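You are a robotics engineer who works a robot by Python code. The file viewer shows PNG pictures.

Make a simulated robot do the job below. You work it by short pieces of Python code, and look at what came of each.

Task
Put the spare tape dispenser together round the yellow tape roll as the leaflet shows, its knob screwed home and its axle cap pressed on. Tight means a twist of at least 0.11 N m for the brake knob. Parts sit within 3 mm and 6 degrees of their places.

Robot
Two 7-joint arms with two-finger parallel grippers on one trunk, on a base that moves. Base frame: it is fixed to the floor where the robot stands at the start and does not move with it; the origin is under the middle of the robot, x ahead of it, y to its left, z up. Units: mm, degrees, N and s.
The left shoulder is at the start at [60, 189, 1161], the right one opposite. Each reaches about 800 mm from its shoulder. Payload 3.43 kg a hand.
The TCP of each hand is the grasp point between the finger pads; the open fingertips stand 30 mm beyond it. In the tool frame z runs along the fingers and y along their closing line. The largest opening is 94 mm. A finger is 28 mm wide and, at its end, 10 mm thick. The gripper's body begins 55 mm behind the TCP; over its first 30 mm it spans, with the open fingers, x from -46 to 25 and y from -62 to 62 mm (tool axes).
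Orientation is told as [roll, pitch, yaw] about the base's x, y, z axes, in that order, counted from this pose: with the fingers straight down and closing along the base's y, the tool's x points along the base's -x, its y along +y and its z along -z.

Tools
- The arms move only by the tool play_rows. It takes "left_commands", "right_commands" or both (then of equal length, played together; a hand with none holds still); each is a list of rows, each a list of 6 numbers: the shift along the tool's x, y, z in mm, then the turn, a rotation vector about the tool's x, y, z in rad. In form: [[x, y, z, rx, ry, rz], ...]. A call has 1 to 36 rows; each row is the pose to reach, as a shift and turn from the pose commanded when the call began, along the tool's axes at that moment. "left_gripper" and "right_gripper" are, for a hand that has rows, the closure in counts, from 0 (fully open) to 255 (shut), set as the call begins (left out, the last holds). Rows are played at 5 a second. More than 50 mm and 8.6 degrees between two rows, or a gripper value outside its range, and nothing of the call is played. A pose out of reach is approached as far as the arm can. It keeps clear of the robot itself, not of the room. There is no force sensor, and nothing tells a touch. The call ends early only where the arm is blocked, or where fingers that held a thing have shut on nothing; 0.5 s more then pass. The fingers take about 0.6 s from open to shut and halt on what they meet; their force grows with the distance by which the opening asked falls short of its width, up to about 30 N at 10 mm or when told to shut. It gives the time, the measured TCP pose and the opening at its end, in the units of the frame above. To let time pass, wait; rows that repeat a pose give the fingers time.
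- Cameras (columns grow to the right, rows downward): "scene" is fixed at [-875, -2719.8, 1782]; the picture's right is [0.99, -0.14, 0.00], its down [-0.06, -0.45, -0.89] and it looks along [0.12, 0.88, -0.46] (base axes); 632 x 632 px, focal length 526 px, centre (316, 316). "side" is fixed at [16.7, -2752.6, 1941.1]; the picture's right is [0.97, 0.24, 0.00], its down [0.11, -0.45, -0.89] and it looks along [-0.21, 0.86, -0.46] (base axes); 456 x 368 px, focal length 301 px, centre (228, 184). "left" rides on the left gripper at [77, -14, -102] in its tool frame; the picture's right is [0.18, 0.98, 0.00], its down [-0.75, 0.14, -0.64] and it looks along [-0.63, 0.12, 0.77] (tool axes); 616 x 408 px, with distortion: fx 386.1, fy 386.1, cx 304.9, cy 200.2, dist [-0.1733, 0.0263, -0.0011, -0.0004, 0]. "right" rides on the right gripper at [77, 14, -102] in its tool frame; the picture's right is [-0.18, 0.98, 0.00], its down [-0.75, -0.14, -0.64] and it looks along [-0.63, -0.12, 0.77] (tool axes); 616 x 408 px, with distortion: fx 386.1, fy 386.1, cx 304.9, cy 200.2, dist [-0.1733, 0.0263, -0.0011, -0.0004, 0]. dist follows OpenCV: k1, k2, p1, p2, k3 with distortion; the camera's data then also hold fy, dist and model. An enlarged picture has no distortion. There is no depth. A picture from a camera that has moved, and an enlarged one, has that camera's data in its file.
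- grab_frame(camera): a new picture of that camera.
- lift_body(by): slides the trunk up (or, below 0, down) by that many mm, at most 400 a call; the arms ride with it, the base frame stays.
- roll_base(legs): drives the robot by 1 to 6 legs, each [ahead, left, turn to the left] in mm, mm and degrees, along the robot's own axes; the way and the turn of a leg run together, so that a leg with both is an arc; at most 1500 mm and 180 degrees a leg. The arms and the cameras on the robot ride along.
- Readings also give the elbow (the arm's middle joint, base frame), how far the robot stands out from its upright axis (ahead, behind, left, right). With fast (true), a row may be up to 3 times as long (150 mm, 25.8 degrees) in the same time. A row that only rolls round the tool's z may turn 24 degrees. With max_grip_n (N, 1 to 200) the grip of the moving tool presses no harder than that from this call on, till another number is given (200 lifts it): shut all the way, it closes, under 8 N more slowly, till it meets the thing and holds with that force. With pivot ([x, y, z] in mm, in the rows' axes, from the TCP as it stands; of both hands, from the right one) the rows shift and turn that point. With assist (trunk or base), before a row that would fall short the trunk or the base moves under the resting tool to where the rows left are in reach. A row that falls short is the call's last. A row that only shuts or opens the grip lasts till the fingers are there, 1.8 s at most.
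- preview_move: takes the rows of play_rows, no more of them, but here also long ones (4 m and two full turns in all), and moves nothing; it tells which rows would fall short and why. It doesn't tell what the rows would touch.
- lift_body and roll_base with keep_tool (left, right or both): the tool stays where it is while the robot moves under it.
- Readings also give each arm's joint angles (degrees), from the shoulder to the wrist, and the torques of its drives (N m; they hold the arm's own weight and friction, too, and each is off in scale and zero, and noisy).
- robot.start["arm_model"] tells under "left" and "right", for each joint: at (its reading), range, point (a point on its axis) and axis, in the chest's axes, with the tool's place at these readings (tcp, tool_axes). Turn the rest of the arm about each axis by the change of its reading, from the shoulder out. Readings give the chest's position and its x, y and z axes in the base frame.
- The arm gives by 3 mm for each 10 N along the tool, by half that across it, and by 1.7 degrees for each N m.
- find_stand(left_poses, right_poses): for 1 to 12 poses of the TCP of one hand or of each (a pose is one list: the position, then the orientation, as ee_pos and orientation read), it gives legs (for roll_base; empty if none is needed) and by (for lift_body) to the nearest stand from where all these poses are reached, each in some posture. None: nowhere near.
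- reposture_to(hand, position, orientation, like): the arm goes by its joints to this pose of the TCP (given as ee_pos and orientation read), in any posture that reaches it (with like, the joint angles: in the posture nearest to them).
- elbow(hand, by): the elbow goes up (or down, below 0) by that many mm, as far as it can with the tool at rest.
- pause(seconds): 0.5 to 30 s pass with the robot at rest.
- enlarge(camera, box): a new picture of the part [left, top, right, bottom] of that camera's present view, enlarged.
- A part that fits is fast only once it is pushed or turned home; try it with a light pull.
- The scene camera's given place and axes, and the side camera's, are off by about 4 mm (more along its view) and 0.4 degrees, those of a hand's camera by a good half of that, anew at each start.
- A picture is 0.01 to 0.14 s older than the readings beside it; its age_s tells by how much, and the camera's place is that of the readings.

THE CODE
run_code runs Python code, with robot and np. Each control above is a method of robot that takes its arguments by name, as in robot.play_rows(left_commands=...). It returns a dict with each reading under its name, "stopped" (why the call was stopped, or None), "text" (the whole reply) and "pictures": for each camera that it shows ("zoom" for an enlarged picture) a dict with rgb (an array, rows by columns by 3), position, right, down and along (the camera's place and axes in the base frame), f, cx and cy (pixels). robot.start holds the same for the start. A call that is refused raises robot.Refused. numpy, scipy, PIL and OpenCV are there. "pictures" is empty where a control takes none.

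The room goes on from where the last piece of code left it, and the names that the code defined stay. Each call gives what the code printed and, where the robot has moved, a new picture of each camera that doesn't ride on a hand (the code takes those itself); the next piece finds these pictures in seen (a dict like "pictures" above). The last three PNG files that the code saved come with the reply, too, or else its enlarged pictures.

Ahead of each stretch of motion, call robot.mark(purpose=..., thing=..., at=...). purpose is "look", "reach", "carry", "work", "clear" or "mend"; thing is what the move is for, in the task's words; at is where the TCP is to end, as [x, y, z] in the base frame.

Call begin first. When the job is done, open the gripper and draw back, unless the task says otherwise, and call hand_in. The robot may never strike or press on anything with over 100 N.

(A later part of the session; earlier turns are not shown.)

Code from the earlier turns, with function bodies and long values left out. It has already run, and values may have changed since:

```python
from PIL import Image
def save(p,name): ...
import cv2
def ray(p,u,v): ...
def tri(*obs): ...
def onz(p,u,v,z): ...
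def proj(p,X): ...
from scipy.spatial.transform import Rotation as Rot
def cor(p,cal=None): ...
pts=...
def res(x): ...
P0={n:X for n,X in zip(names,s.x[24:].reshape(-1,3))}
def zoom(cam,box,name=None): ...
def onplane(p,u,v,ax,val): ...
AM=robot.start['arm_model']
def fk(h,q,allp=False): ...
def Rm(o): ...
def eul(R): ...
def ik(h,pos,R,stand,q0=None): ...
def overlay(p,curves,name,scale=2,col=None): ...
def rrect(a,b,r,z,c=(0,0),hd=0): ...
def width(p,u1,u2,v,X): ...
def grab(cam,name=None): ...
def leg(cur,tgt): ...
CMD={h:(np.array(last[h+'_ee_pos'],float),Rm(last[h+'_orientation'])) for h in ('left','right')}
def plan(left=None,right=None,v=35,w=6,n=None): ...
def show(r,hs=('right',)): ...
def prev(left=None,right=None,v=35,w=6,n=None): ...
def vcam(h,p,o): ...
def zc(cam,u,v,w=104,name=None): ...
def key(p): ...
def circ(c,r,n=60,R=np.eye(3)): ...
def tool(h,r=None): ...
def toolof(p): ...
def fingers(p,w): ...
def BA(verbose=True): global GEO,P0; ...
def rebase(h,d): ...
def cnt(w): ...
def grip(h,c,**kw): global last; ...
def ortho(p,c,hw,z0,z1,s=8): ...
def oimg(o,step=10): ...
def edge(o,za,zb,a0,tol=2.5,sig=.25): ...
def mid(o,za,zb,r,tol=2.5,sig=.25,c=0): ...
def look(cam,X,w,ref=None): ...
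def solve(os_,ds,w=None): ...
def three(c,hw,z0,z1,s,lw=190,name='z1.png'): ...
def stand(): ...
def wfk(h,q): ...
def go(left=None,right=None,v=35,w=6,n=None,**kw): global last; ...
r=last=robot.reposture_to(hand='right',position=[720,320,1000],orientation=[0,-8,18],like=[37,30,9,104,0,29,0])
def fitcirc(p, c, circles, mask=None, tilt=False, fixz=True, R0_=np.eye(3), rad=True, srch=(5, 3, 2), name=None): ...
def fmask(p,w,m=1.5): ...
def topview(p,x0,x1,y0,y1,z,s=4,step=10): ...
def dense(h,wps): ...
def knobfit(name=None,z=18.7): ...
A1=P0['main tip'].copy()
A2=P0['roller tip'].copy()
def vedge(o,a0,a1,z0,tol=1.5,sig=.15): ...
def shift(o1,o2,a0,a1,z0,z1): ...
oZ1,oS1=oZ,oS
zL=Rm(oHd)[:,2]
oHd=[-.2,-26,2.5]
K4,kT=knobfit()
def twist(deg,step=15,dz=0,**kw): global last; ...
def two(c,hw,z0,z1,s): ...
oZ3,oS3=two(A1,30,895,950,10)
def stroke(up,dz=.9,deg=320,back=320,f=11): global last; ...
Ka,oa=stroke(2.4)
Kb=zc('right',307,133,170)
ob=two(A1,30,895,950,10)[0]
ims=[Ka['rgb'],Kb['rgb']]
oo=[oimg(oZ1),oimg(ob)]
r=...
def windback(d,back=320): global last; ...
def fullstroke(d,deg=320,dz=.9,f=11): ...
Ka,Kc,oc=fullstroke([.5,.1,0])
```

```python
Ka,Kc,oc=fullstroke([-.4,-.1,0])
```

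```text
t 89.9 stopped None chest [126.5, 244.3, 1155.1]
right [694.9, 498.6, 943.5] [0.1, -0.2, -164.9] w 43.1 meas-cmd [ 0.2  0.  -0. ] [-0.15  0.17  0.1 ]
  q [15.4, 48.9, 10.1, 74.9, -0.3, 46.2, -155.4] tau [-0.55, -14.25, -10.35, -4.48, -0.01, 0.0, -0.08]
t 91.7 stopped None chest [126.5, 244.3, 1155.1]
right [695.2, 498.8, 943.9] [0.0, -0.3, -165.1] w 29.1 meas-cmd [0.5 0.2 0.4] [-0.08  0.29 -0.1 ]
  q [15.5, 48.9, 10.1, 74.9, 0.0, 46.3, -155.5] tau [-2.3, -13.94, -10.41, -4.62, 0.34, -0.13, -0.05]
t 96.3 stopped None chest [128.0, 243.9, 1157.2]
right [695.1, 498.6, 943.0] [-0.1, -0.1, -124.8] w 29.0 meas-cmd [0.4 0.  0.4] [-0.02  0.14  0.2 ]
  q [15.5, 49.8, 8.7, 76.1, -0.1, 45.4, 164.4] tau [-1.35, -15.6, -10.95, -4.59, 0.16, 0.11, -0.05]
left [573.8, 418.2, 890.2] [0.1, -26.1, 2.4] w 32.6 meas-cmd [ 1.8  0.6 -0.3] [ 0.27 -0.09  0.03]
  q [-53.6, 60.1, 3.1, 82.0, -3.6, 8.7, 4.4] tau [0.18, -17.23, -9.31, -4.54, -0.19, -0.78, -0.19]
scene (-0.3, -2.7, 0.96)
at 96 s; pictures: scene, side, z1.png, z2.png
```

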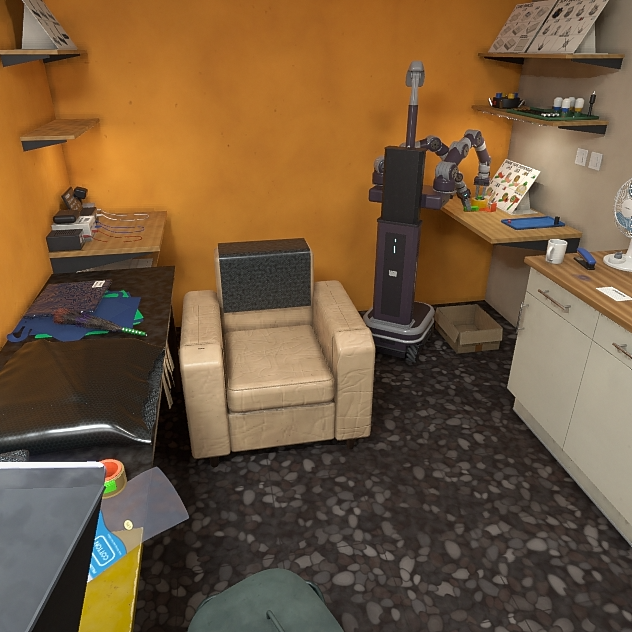

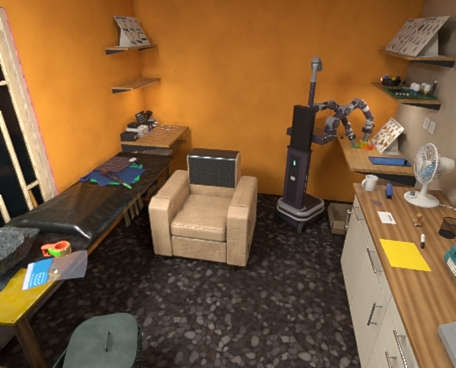

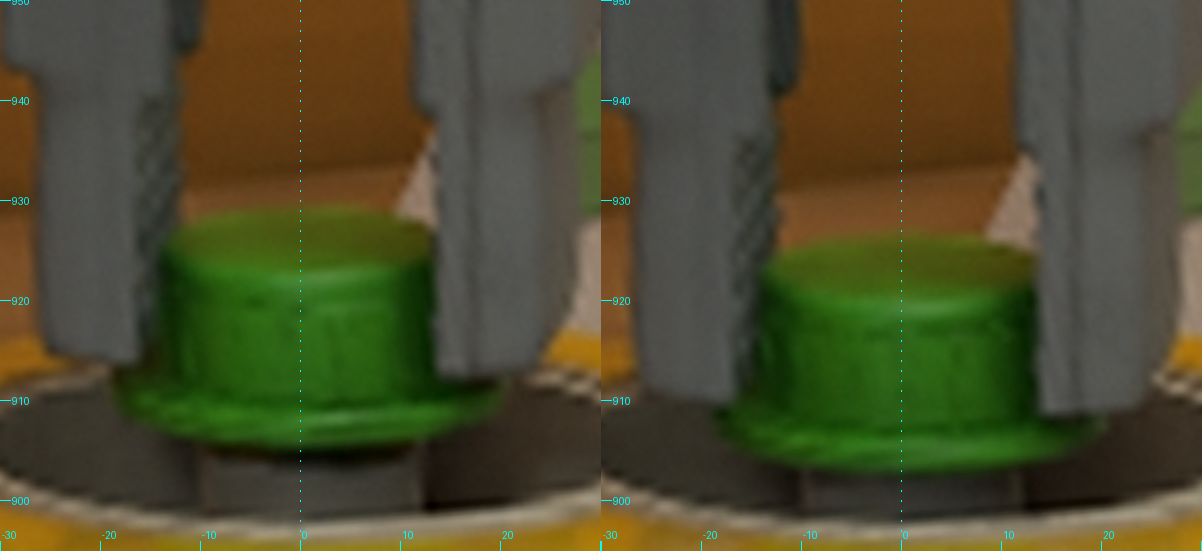

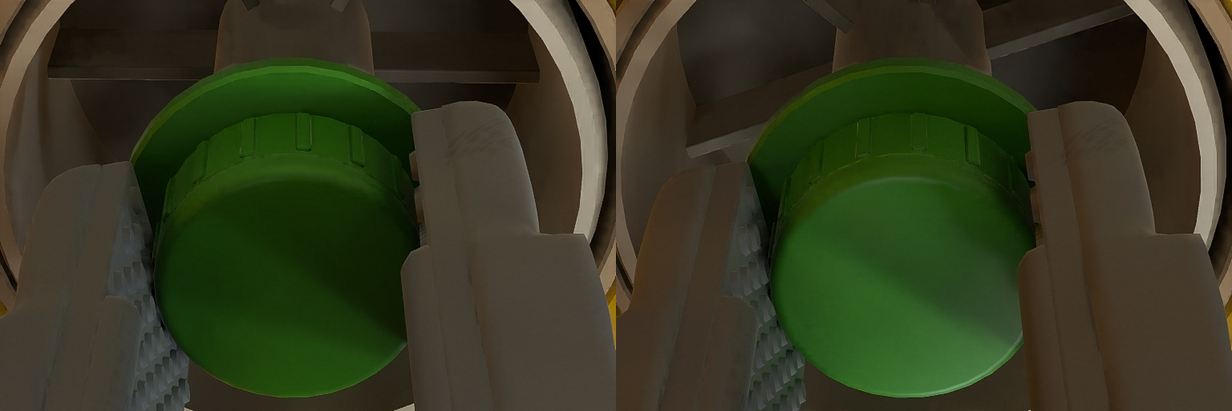

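```python
windback(np.zeros(3),320)
grip('right',255,max_grip_n=11)
Ks=[zc('right',307,133,170)]
def ribshift(a,b):
    f=lambda p:np.abs(cv2.Sobel(cv2.GaussianBlur(p['rgb'][...,1].astype(np.float32),(0,0),1),cv2.CV_32F,1,0))
    m=cv2.matchTemplate(f(b)[105:160,195:395],f(a)[120:145,225:365],cv2.TM_CCOEFF_NORMED);_,v,_,(x,y)=cv2.minMaxLoc(m);return x-30,y-15,round(v,2)
done=0
for d,dz in ((170,.5),(50,.1),(50,.1),(50,.1)):
    r=twist(d,step=13,dz=dz);done+=d
    Ks.append(zc('right',307,133,170));sl=ribshift(Ks[0],Ks[-1]);print('turned',done,'ribs',sl)
    if abs(r['right_joint torques'][6]+.085)>.1 or abs(sl[0])>5: break
oc=two(A1,30,895,950,10)[0];print('scene',shift(oZ3,oc,-12,12,908,930))
Image.fromarray(np.hstack([oimg(oZ3),oimg(oc)])).save('z1.png');Image.fromarray(np.hstack([k['rgb'][:,100:500] for k in Ks])).save('z2.png')
```

```text
t 100.7 stopped None chest [127.7, 243.9, 1157.2]
right [695.2, 498.5, 943.4] [-0.3, -0.3, -165.1] w 43.2 meas-cmd [ 0.5 -0.1  0.8] [ 0.21  0.37 -0.1 ]
  q [15.6, 48.2, 12.2, 73.6, 0.3, 46.0, -155.7] tau [-0.85, -14.58, -10.37, -4.44, 0.0, -0.1, -0.05]
t 102.3 stopped None chest [127.6, 243.7, 1157.2]
right [694.5, 498.7, 943.7] [0.1, 0.0, -165.1] w 29.7 meas-cmd [-0.2  0.1  1.1] [-0.1  -0.03 -0.1 ]
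  q [15.4, 48.0, 12.3, 73.8, -0.2, 45.7, -155.1] tau [-0.98, -13.89, -10.69, -4.93, 0.14, -0.33, -0.13]
t 105.6 stopped None chest [127.8, 243.9, 1157.2]
right [694.2, 498.7, 942.8] [0.1, 0.2, 25.2] w 29.3 meas-cmd [-0.5  0.1  0.7] [0.01 0.22 0.2 ]
  q [15.4, 47.4, 13.7, 72.7, -0.1, 46.0, 14.5] tau [-1.36, -15.12, -10.4, -4.12, 0.29, 0.18, -0.02]
left [573.4, 418.5, 890.2] [0.1, -25.8, 2.4] w 32.6 meas-cmd [ 1.4  0.9 -0.3] [0.26 0.21 0.03]
  q [-53.6, 60.1, 3.1, 82.0, -3.8, 8.8, 4.7] tau [-0.19, -17.68, -10.24, -5.15, -0.12, -0.65, -0.06]
turned 170 ribs (21, 3, 0.62)
scene (-8.3, -2.8, 0.46)
at 106 s; pictures: scene, side, z1.png, z2.png
```

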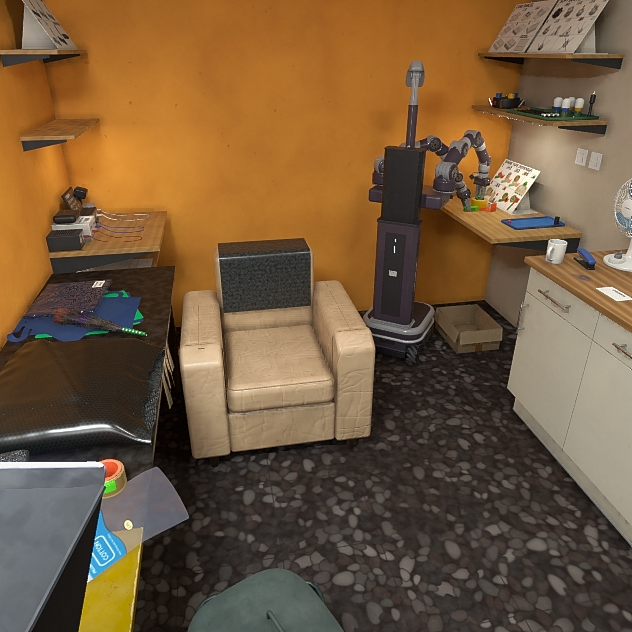

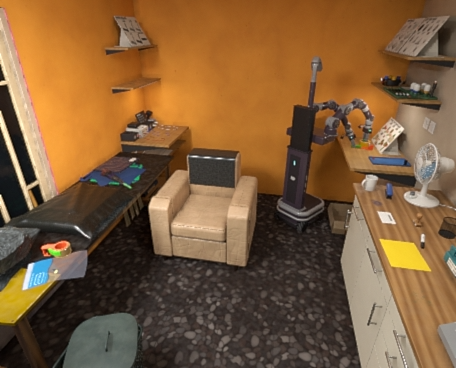

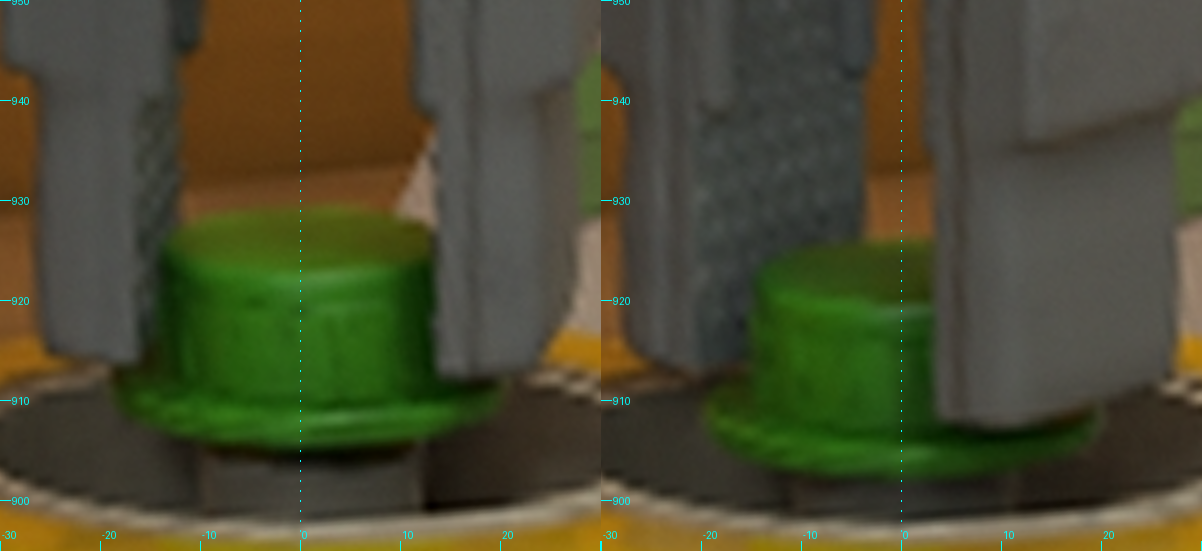

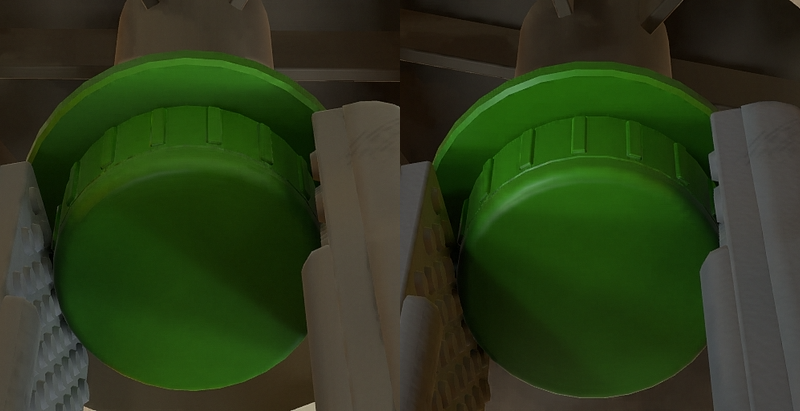

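```python
r=twist(16,step=4,right_gripper=255,max_grip_n=20)
Ks.append(zc('right',307,133,170));print(ribshift(Ks[-2],Ks[-1]))
Image.fromarray(np.hstack([k['rgb'][:,100:500] for k in Ks])).save('z2.png')
```

```text
t 106.7 stopped None chest [127.7, 243.7, 1157.2]
right [695.5, 498.1, 942.9] [-0.2, 0.2, 9.7] w 28.8 meas-cmd [ 0.8 -0.5  0.8] [-0.23  0.16  0.7 ]
  q [15.5, 47.6, 13.7, 72.3, -0.2, 46.5, 30.0] tau [-1.89, -14.18, -10.13, -4.21, 0.77, -0.09, 0.27]
left [573.5, 418.2, 890.2] [0.1, -25.8, 2.2] w 32.6 meas-cmd [ 1.5  0.6 -0.3] [ 0.26  0.21 -0.17]
  q [-53.5, 60.1, 3.1, 82.0, -3.0, 8.7, 3.6] tau [-0.97, -16.91, -9.86, -4.93, -0.04, -0.43, 0.13]
(-24, 5, 0.67)
at 107 s; pictures: scene, side, z2.png
```

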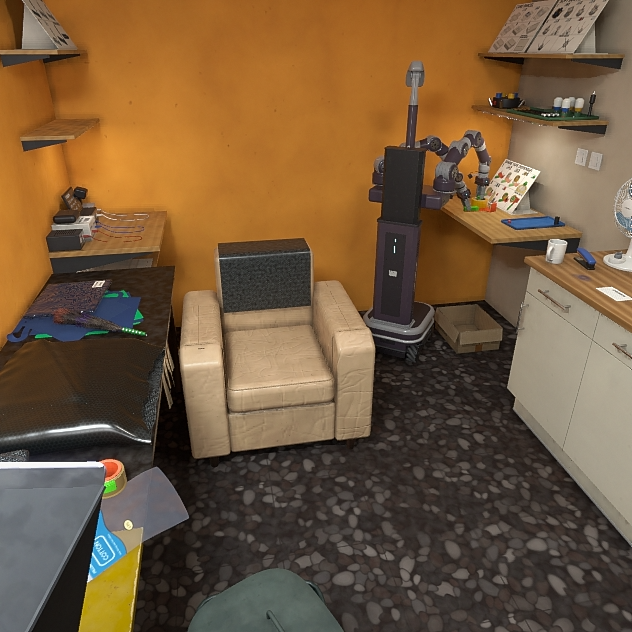

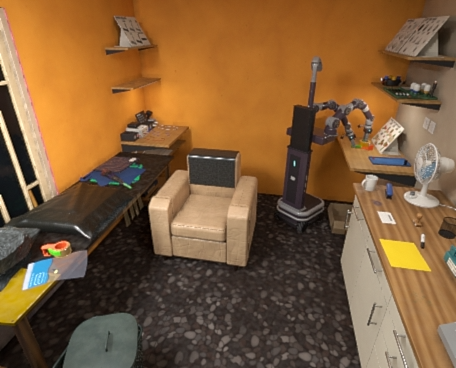

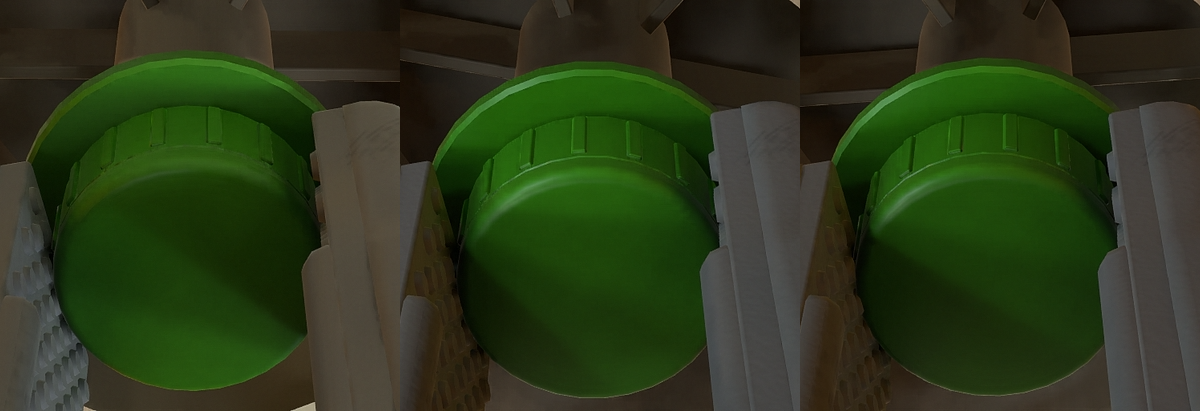

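```python
def j1xy():
    C=np.array(last['chest axes']).T;return (C@np.array(AM['right']['point'][1])+last['chest position'])[:2]
J1=np.array([316.2,184.6]);print(j1xy())
def az(p): return float(np.degrees(np.arctan2(p[1]-J1[1],p[0]-J1[0])))
def inplane(wps,n=24):
    D=dense('right',wps)[::400//n][1:];D=np.vstack([D,dense('right',wps)[-1]])
    y0=eul(CMD['right'][1])[2]-az(CMD['right'][0])
    return [(d[:3],[d[3],d[4],az(d)+y0*max(0,1-(i+1)/(n/3))]) for i,d in enumerate(D)]
p=CMD['right'][0];pl=CMD['left'][0]
robot.mark(purpose="clear",thing="brake knob and handle",at=(p+[0,0,35]).round(1).tolist())
r=last=robot.play_rows(right_commands=[[0]*6],left_commands=[[0]*6],right_gripper=cnt(44),left_gripper=cnt(60),max_grip_n=200)
r=go(right=[(p+[0,0,22],[0,0,9]),(p+[3,-10,38],[0,-1,12])],left=[(pl-45*zL,oHd),([520,465,975],[0,-31,-5]),([495,505,985],[0,-43,-14])],v=24)
cO=P0['roller'].copy();oO=[0,-35,az(cO)];RO=Rm(oO)
gO=cO-[0,0,12]-21*RO[:,2]
robot.mark(purpose="reach",thing="black roller",at=gO.round(1).tolist())
r=go(right=[([725,320,990],[0,-9,16]),([830,130,985],[0,-25,-6]),(gO-55*RO[:,2],oO)],v=38)
R21=grab('right');print(toolof(R21)[0].round(1))
R21a=look('right',cO-[0,0,22],200,R21)
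overlay(R21a,[circ(cO,12.5,30),circ(cO,3.3,12),circ(cO-[0,0,50],12.5,30)],'z2.png')
oL,oZ,oS=three(A1,30,895,950,10,lw=104)
```

```text
[317.06485 184.01618]
t 110.0 stopped None chest [125.9, 244.0, 1157.5]
left [496.9, 507.3, 984.2] [0.6, -42.8, -14.4] w 59.6 meas-cmd [ 1.9  2.3 -0.8] [0.48 0.09 0.01]
  q [-33.8, 4.6, 74.1, 59.2, 78.7, 23.4, -105.4] tau [-0.27, -11.54, -10.06, -5.03, 0.31, 0.14, -0.04]
right [696.0, 489.6, 980.0] [0.0, -0.7, 11.7] w 44.0 meas-cmd [-1.7  1.  -0.1] [-0.06  0.29 -0.3 ]
  q [16.5, 42.5, 13.1, 75.1, -0.4, 48.5, 27.1] tau [-0.89, -14.26, -10.3, -4.37, -0.03, 0.01, -0.05]
t 114.1 stopped None chest [126.4, 243.4, 1156.9]
right [929.7, 52.3, 955.4] [0.1, -34.8, -12.3] w 44.0 meas-cmd [0.4 0.7 0. ] [ 0.12  0.18 -0.  ]
  q [67.3, 52.5, 16.2, 63.3, 0.0, 13.0, 0.0] tau [-1.09, -16.29, -11.06, -4.84, -0.07, -0.74, -0.06]
[929.5  51.8 955.4]
at 114 s; pictures: scene, side, z2.png, z1.png
```

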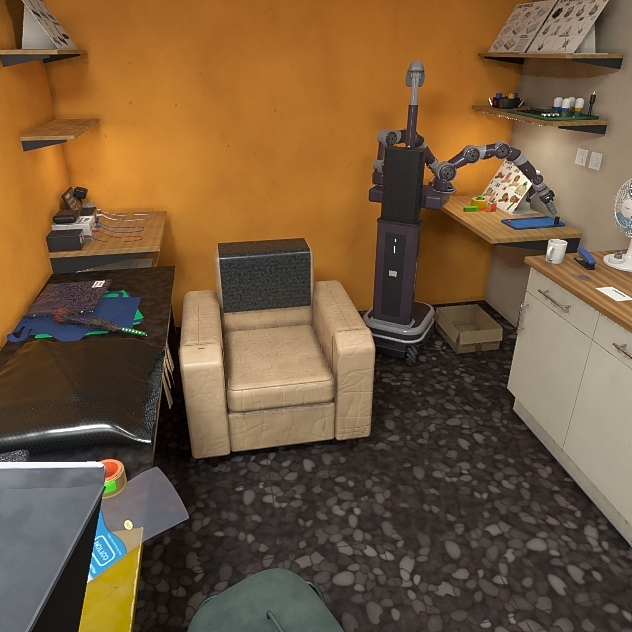

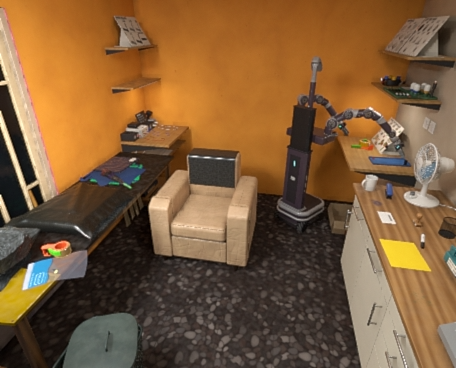

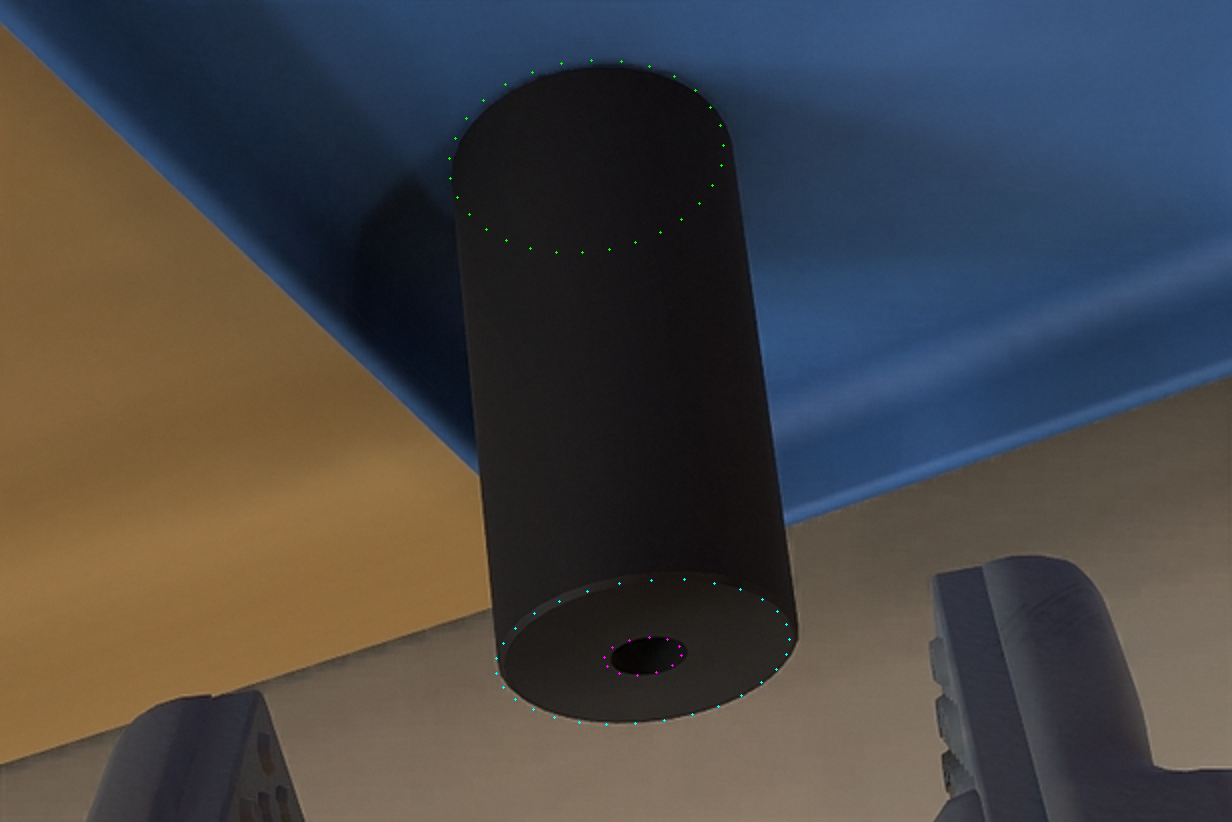

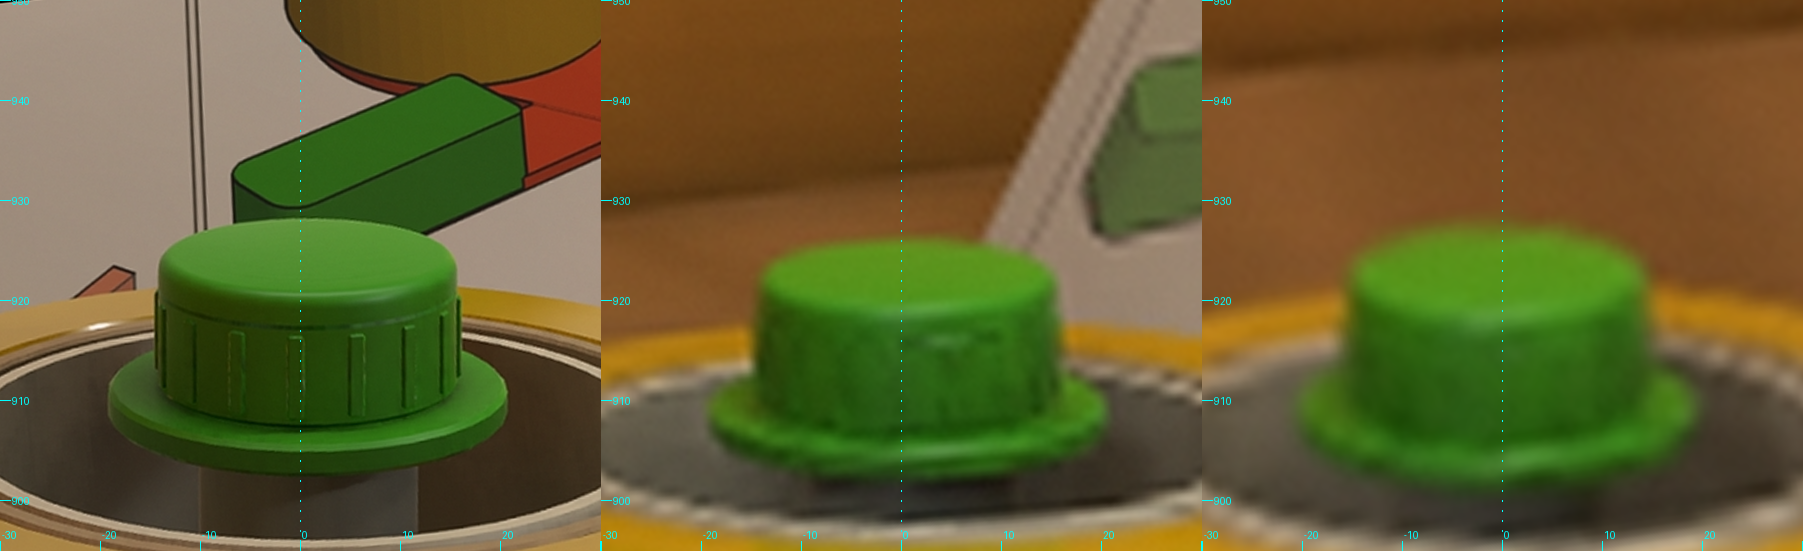

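```python
pts['roller'].append((R21a,324,327.5))
r=go(right=[(gO+[0,.1,0],oO)],v=15)
R22=grab('right');t,R=toolof(R22);print(t.round(1))
R22a=look('right',cO-[0,0,25],270,R22)
overlay(R22a,[circ(cO,12.5,30),circ(cO,3.3,12),circ(cO-[0,0,50],12.5,30)],'z2.png')
o=ortho(R22a,cO,25,845,915,10);print(o['rt'],mid(o,860,870,12.5),mid(o,890,900,12.5),R.T@(cO-t))
oL,oZ,oS=three(A2,25,850,925,10,lw=130)
for o in (oL,oZ,oS): print(o['rt'].round(2),mid(o,895,910,3,tol=2.2))
```

```text
t 115.5 stopped None chest [126.5, 243.4, 1156.9]
right [960.1, 46.1, 910.5] [0.0, -34.8, -12.3] w 44.0 meas-cmd [-0.1  1.1  0.2] [ 0.04  0.2  -0.06]
  q [67.2, 66.5, 11.5, 50.2, -0.2, 16.8, 0.3] tau [-0.77, -17.42, -11.23, -4.96, 0.04, -0.77, -0.13]
[959.5  45.9 910.5]
[-0.32878138 -0.94440606  0.        ] (0.34, 25.91) (0.23, 25.8) [-7.49810621 -0.78961876 11.73962279]
[-0.28 -0.96  0.  ] (1.2, 5.94)
[ 0.89 -0.45  0.  ] (-0.05, 1.5)
[ 0.98 -0.22  0.  ] (-0.54, 4.22)
at 115 s; pictures: scene, side, z2.png, z1.png
```

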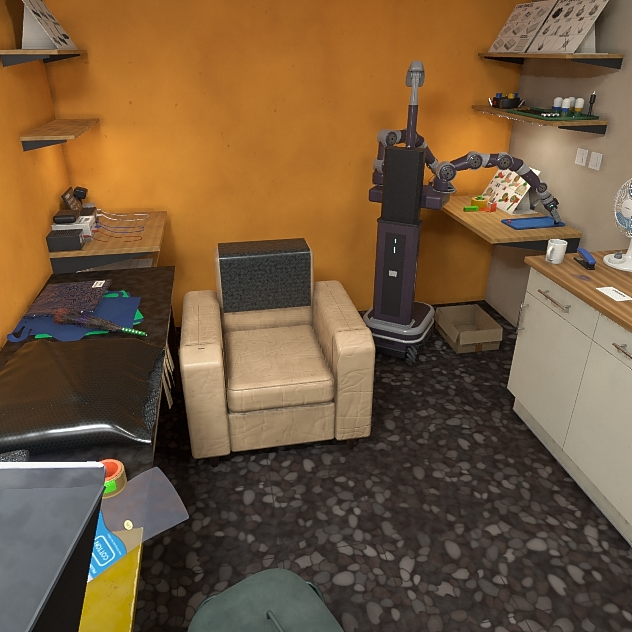

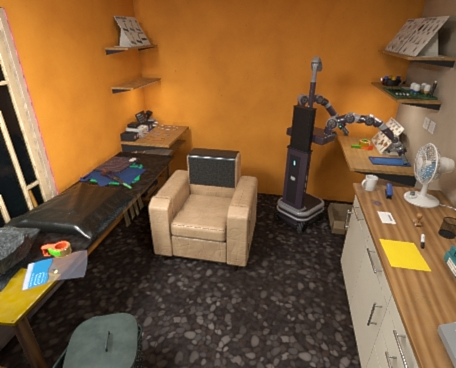

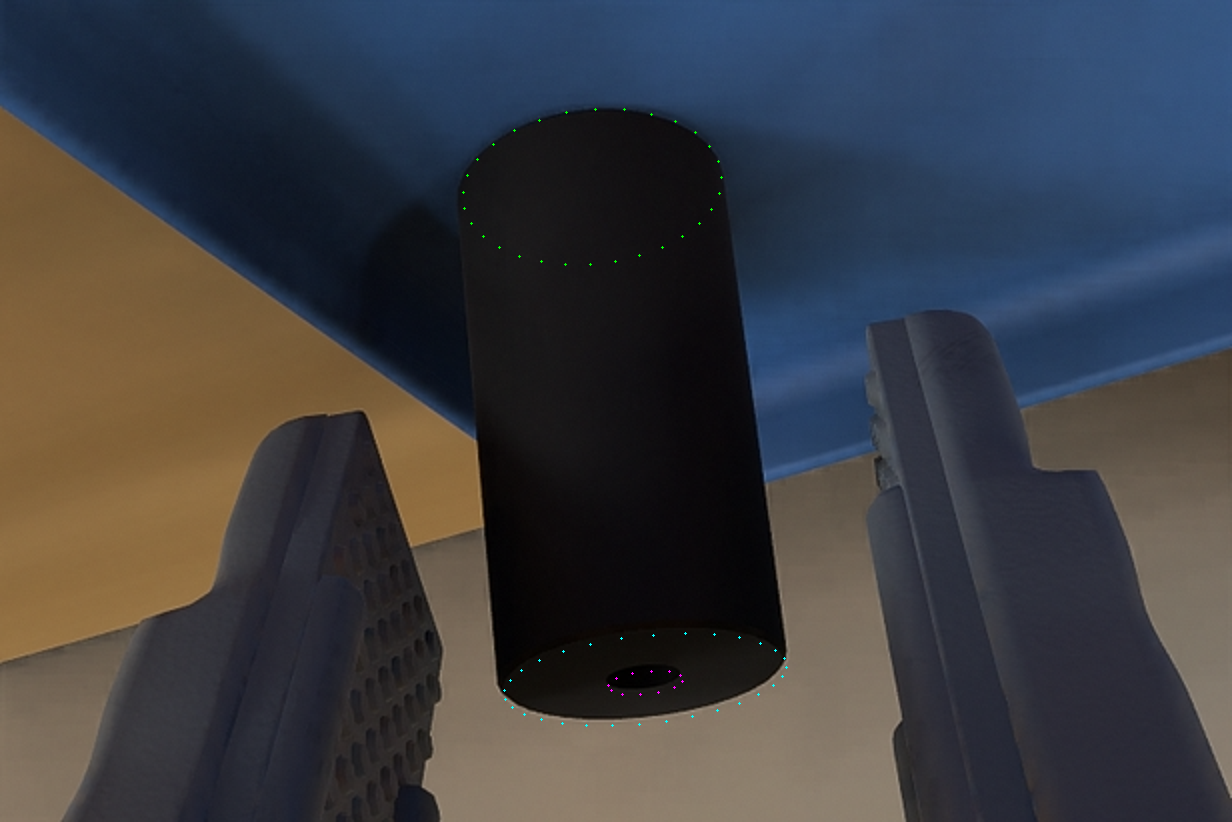

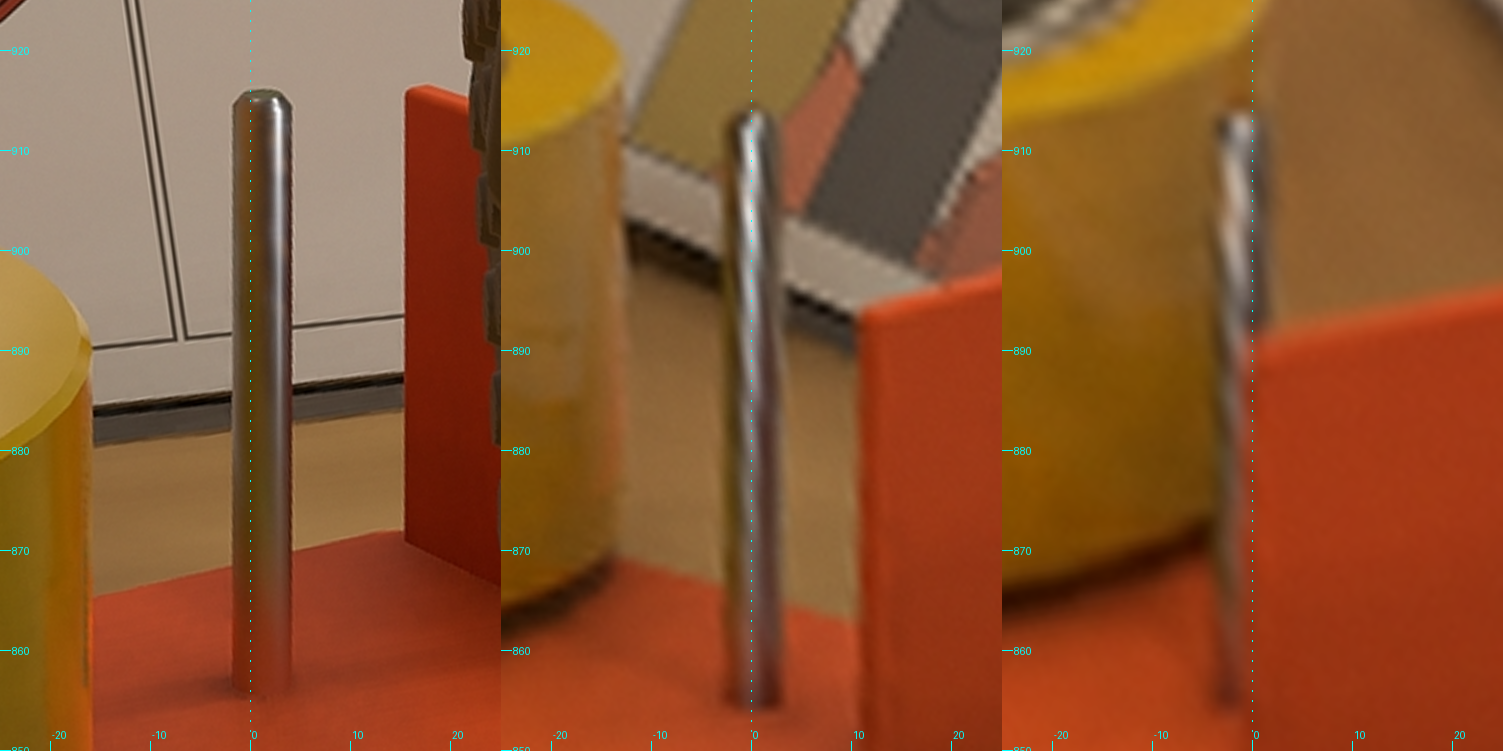

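```python
p,R=CMD['right']
r=go(right=[(p-.8*R[:,1],oO)],n=1,right_gripper=255,max_grip_n=20)
if r['right_gripper_width']>27: r=grip('right',255)
assert 23<r['right_gripper_width']<27
R23=grab('right');t,R=toolof(R23);R23a=zc('right',305,130,270)
o=ortho(R23a,cO,25,845,915,10);print(mid(o,858,864,12.8),mid(o,868,874,12.8),R.T@(cO-t))
rolB=np.array([-7.4,0,12.0])+RO.T@np.array([0,0,-49.7])
yP=az(A2);oP=[0,-35,yP];tP=np.array([A2[0],A2[1],920.5])-Rm(oP)@rolB-[0,.6,0]
p=CMD['right'][0]
wp=inplane([(p+[-2,0,28],oO),([880,100,975],oO),([765,240,995],oO),(tP+[4,-30,16],oO),(tP,oO)],40)
robot.mark(purpose="carry",thing="black roller",at=tP.round(1).tolist())
r=go(right=wp,v=28)
R24=grab('right');print(toolof(R24)[0].round(1));R24a=zc('right',305,115,330)
oR_=ortho(R24a,A2,25,885,975,10)
oL,oZ,oS=three(A2,25,885,975,10,lw=160)
Image.fromarray(np.hstack([oimg(o) for o in (oL,oR_,oZ)])).save('z1.png')
Image.fromarray(np.hstack([R23a['rgb'],zc('right',305,130,270)['rgb']])).save('z2.png')
```

```text
t 116.5 stopped None chest [126.3, 243.3, 1157.0]
right [959.5, 45.5, 910.3] [-0.1, -34.9, -12.2] w 24.5 meas-cmd [-0.5  1.3 -0. ] [-0.06  0.12 -0.02]
  q [67.2, 66.6, 11.4, 50.1, -0.5, 16.7, 0.5] tau [-1.23, -16.74, -10.77, -4.75, 0.01, -0.77, -0.09]
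(0.1, 25.83) (0.09, 25.83) [-6.56187494  0.17809524 11.92321955]
t 121.6 stopped None chest [125.9, 244.3, 1157.0]
right [717.0, 410.9, 976.4] [-0.3, -34.7, 29.5] w 24.5 meas-cmd [-0.4 -0.5  0.6] [-0.36  0.14 -0.15]
  q [25.5, 18.6, 34.8, 101.6, 1.3, -9.8, -1.2] tau [-0.86, -10.84, -9.25, -3.35, -0.06, -0.78, -0.06]
[716.3 411.8 977.2]
at 122 s; pictures: scene, side, z1.png, z2.png
```

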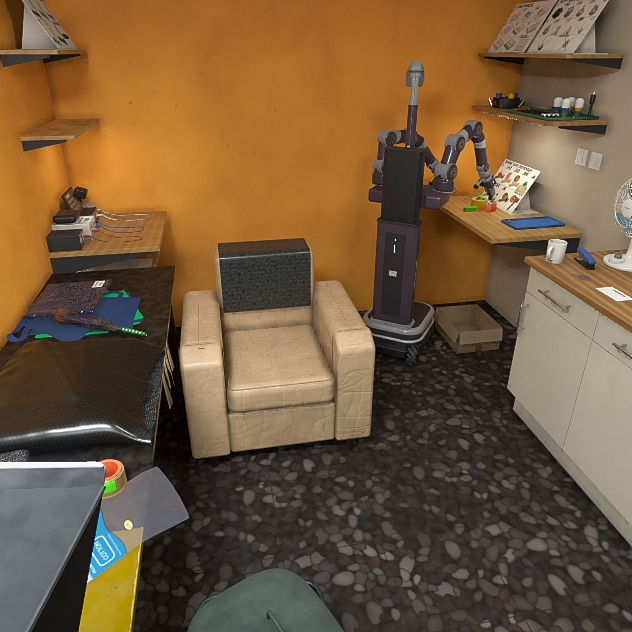

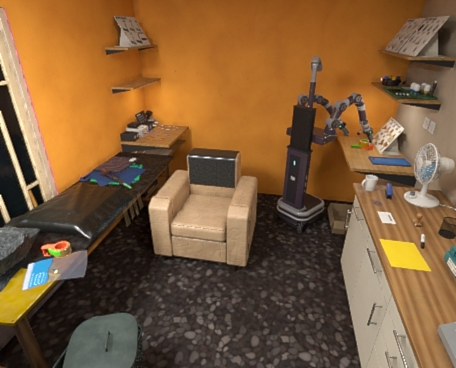

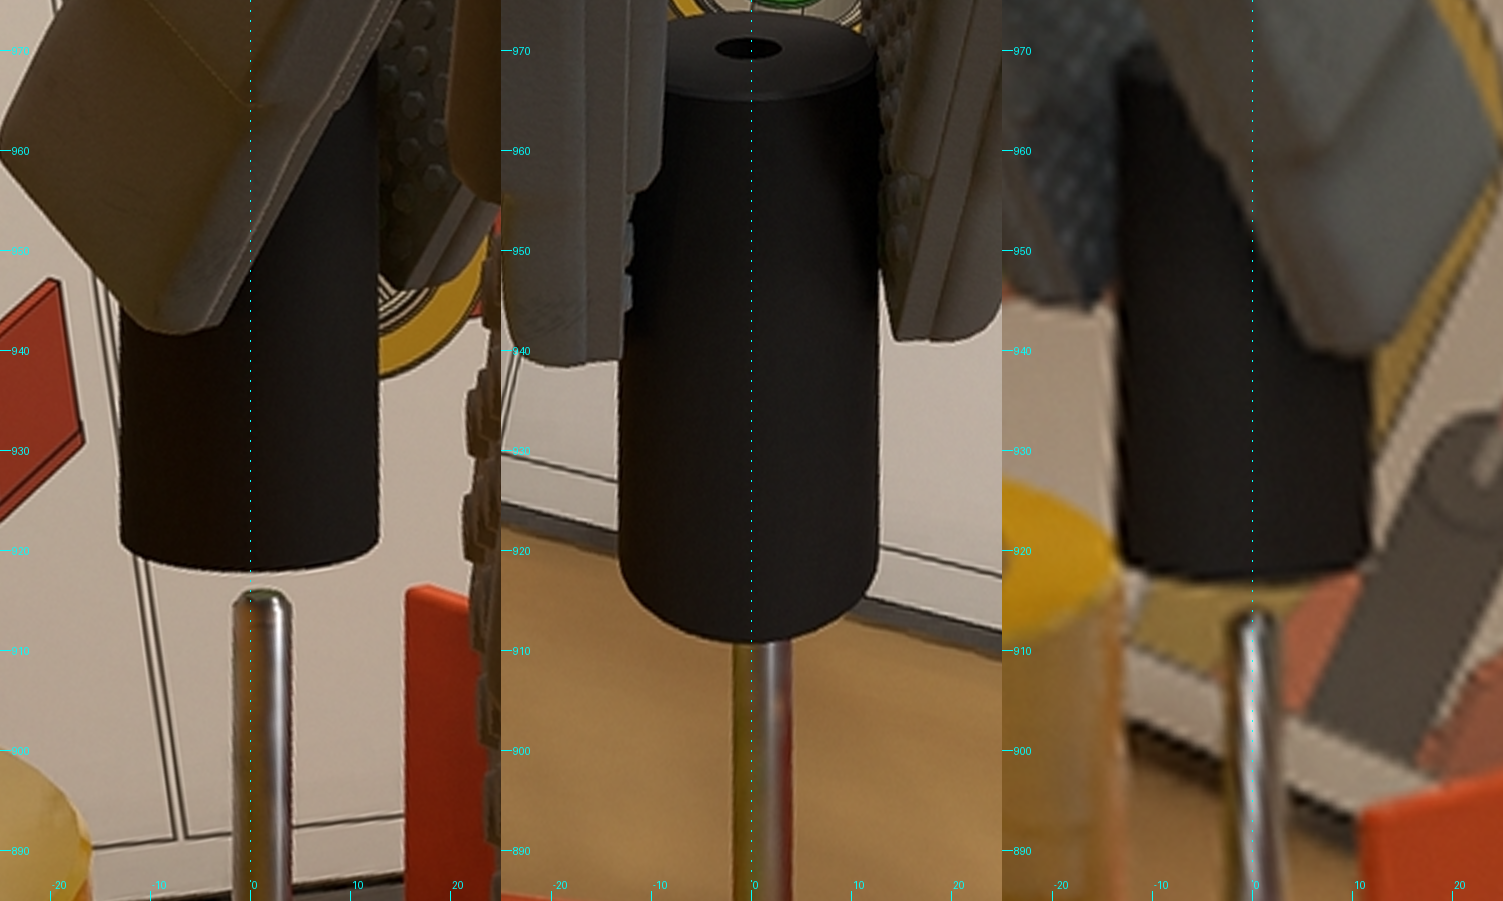

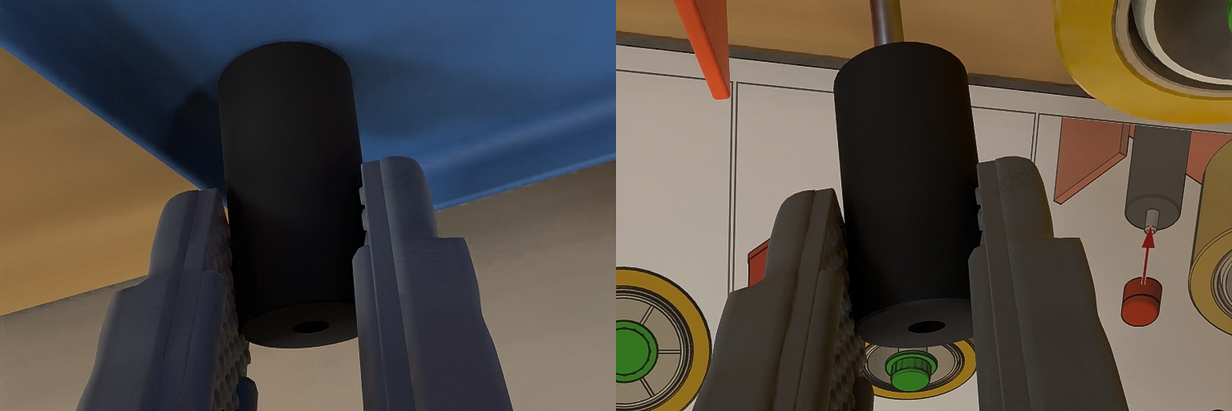

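```python
ds=[mid(oL,900,912,3,tol=.6,c=1.2,sig=.15)[0]-mid(oL,923,932,12.9)[0],mid(oR_,895,908,3,tol=.6,c=1.05,sig=.15)[0]-mid(oR_,923,932,12.9)[0],0.1-mid(oZ,922,930,12.9,sig=.4)[0]];print(ds)
dl=solve((oL,oR_,oZ),ds,[3,3,1])
p=CMD['right'][0]+dl;oP=list(eul(CMD['right'][1]))
robot.mark(purpose="carry",thing="black roller",at=(p-[0,0,65]).round(1).tolist())
r=go(right=[(p-[0,0,2],oP),(p-[0,0,13],oP)],v=3)
Rq=zc('right',305,130,270)
m=cv2.matchTemplate(Rq['rgb'][300:350,280:340],R23a['rgb'][312:340,288:332],cv2.TM_CCOEFF_NORMED);_,v,_,(x,y)=cv2.minMaxLoc(m);print('in hand',x-8,y-12,v)
if abs(x-8)<4 and abs(y-12)<4 and r['right_ee_pos'][2]-CMD['right'][0][2]<2.5:
    r=go(right=[(p-[0,0,65],oP)],v=8)
R25=grab('right','z2.png');print(toolof(R25)[0].round(1))
oL,oZ,oS=three(A2,25,845,935,10,lw=160)
```

```text
[1.29, 1.36, 0.88]
shift [ 0.21 -1.4 ] res [-0.01  0.01 -0.06]
t 123.1 stopped None chest [125.7, 244.1, 1157.0]
right [718.2, 411.5, 963.1] [-0.3, -34.7, 29.5] w 24.5 meas-cmd [0.6 1.5 0.3] [-0.36  0.14 -0.15]
  q [25.7, 20.4, 35.6, 100.6, 0.6, -11.5, -0.7] tau [-0.85, -10.4, -9.65, -3.89, -0.09, -0.72, -0.04]
in hand 0 0 0.8957945704460144
t 125.2 stopped None chest [125.7, 244.4, 1157.1]
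right [716.3, 411.1, 912.0] [-0.1, -34.9, 29.4] w 24.5 meas-cmd [-1.3  1.1  1.2] [-0.12  0.05 -0.13]
  q [26.0, 27.7, 39.0, 96.7, -0.3, -18.4, 0.0] tau [-0.37, -10.4, -8.27, -2.37, 0.15, -0.46, -0.12]
[717.4 411.7 912. ]
at 125 s; pictures: scene, side, z2.png, z1.png
```

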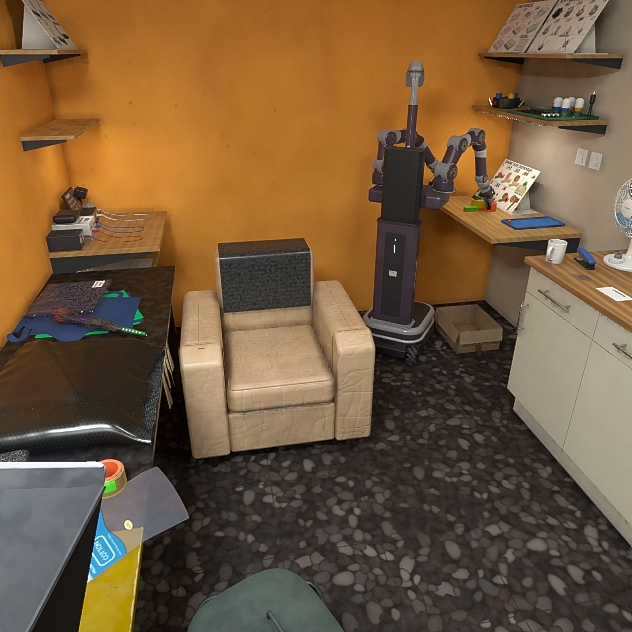

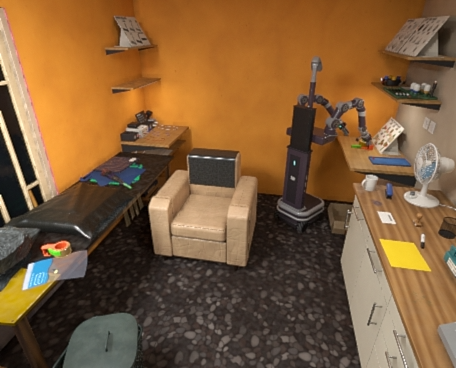

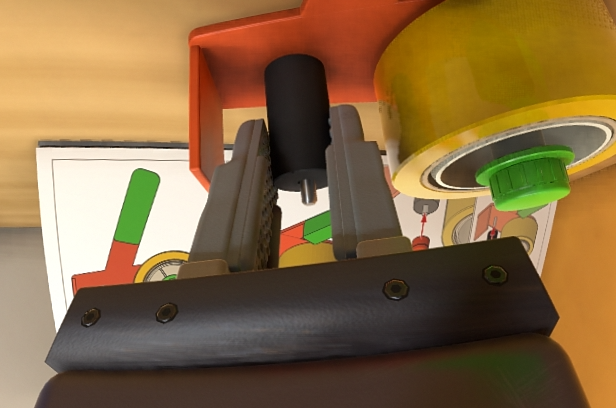

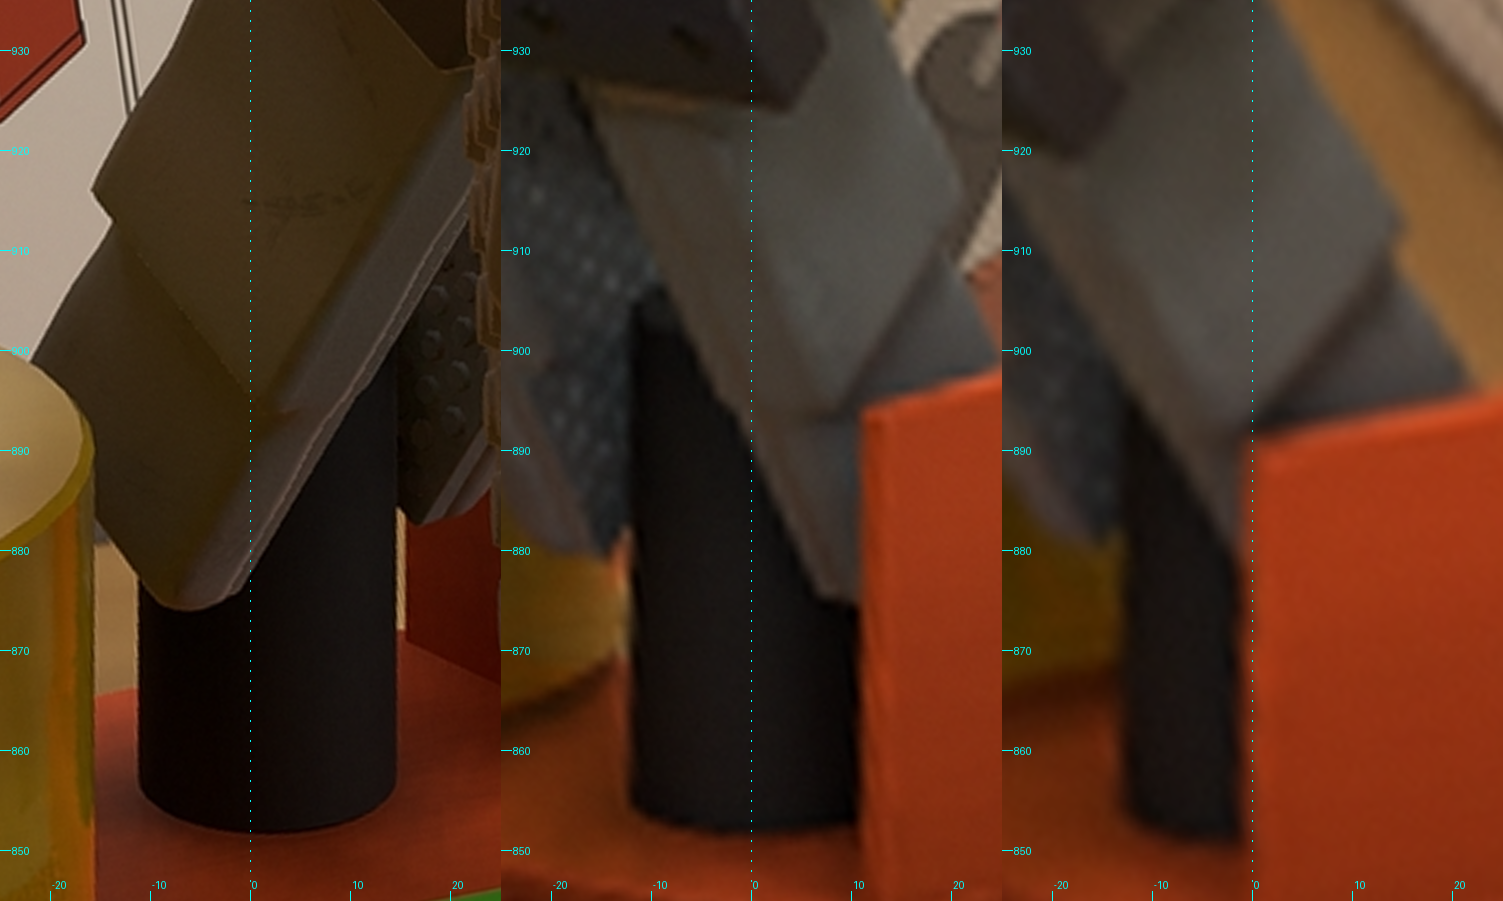

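```python
p=CMD['right'][0];cC=P0['cap'].copy();oC=[0,0,az(cC)]
robot.mark(purpose="clear",thing="black roller",at=(p+[-8,-5,50]).round(1).tolist())
r=grip('right',cnt(33),max_grip_n=200)
tg=np.array([cC[0],cC[1],918])
robot.mark(purpose="reach",thing="axle cap",at=tg.round(1).tolist())
wp=inplane([(p+[-4,-2.3,28],[0,-35,0]),(p+[-7,-4,55],[0,-32,0]),([712,290,975],[0,-14,0]),([720,145,945],[0,-1,0]),(tg,[0,0,0])],40)
r=go(right=wp,v=28)
R26=grab('right');t,R=toolof(R26);print(t.round(1))
R26a=look('right',cC-[0,0,6],104,R26)
overlay(R26a,[circ(cC-[0,0,2],8.7,30),circ(cC-[0,0,13],8.7,30),[cC]],'z2.png')
oL,oZ,oS=three(A2,25,845,935,10,lw=160)
```

```text
t 125.7 stopped None chest [126.0, 244.2, 1157.0]
right [716.7, 411.3, 911.5] [0.0, -34.8, 29.4] w 33.4 meas-cmd [-0.9  1.3  0.7] [-0.1   0.17 -0.08]
  q [25.9, 27.8, 38.9, 96.6, -0.3, -18.3, 0.0] tau [-0.93, -11.6, -9.12, -2.8, 0.07, -0.65, -0.12]
t 129.5 stopped None chest [126.4, 243.2, 1158.4]
right [721.2, 125.3, 916.8] [0.1, 0.0, -8.1] w 33.4 meas-cmd [-0.8  0.3 -1.2] [ 0.1  -0.01  0.25]
  q [63.5, 34.1, 25.9, 89.6, 0.2, 30.2, -0.5] tau [-1.11, -12.17, -9.1, -3.36, -0.08, -0.07, -0.06]
[721.4 124.6 918.2]
at 130 s; pictures: scene, side, z2.png, z1.png
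```

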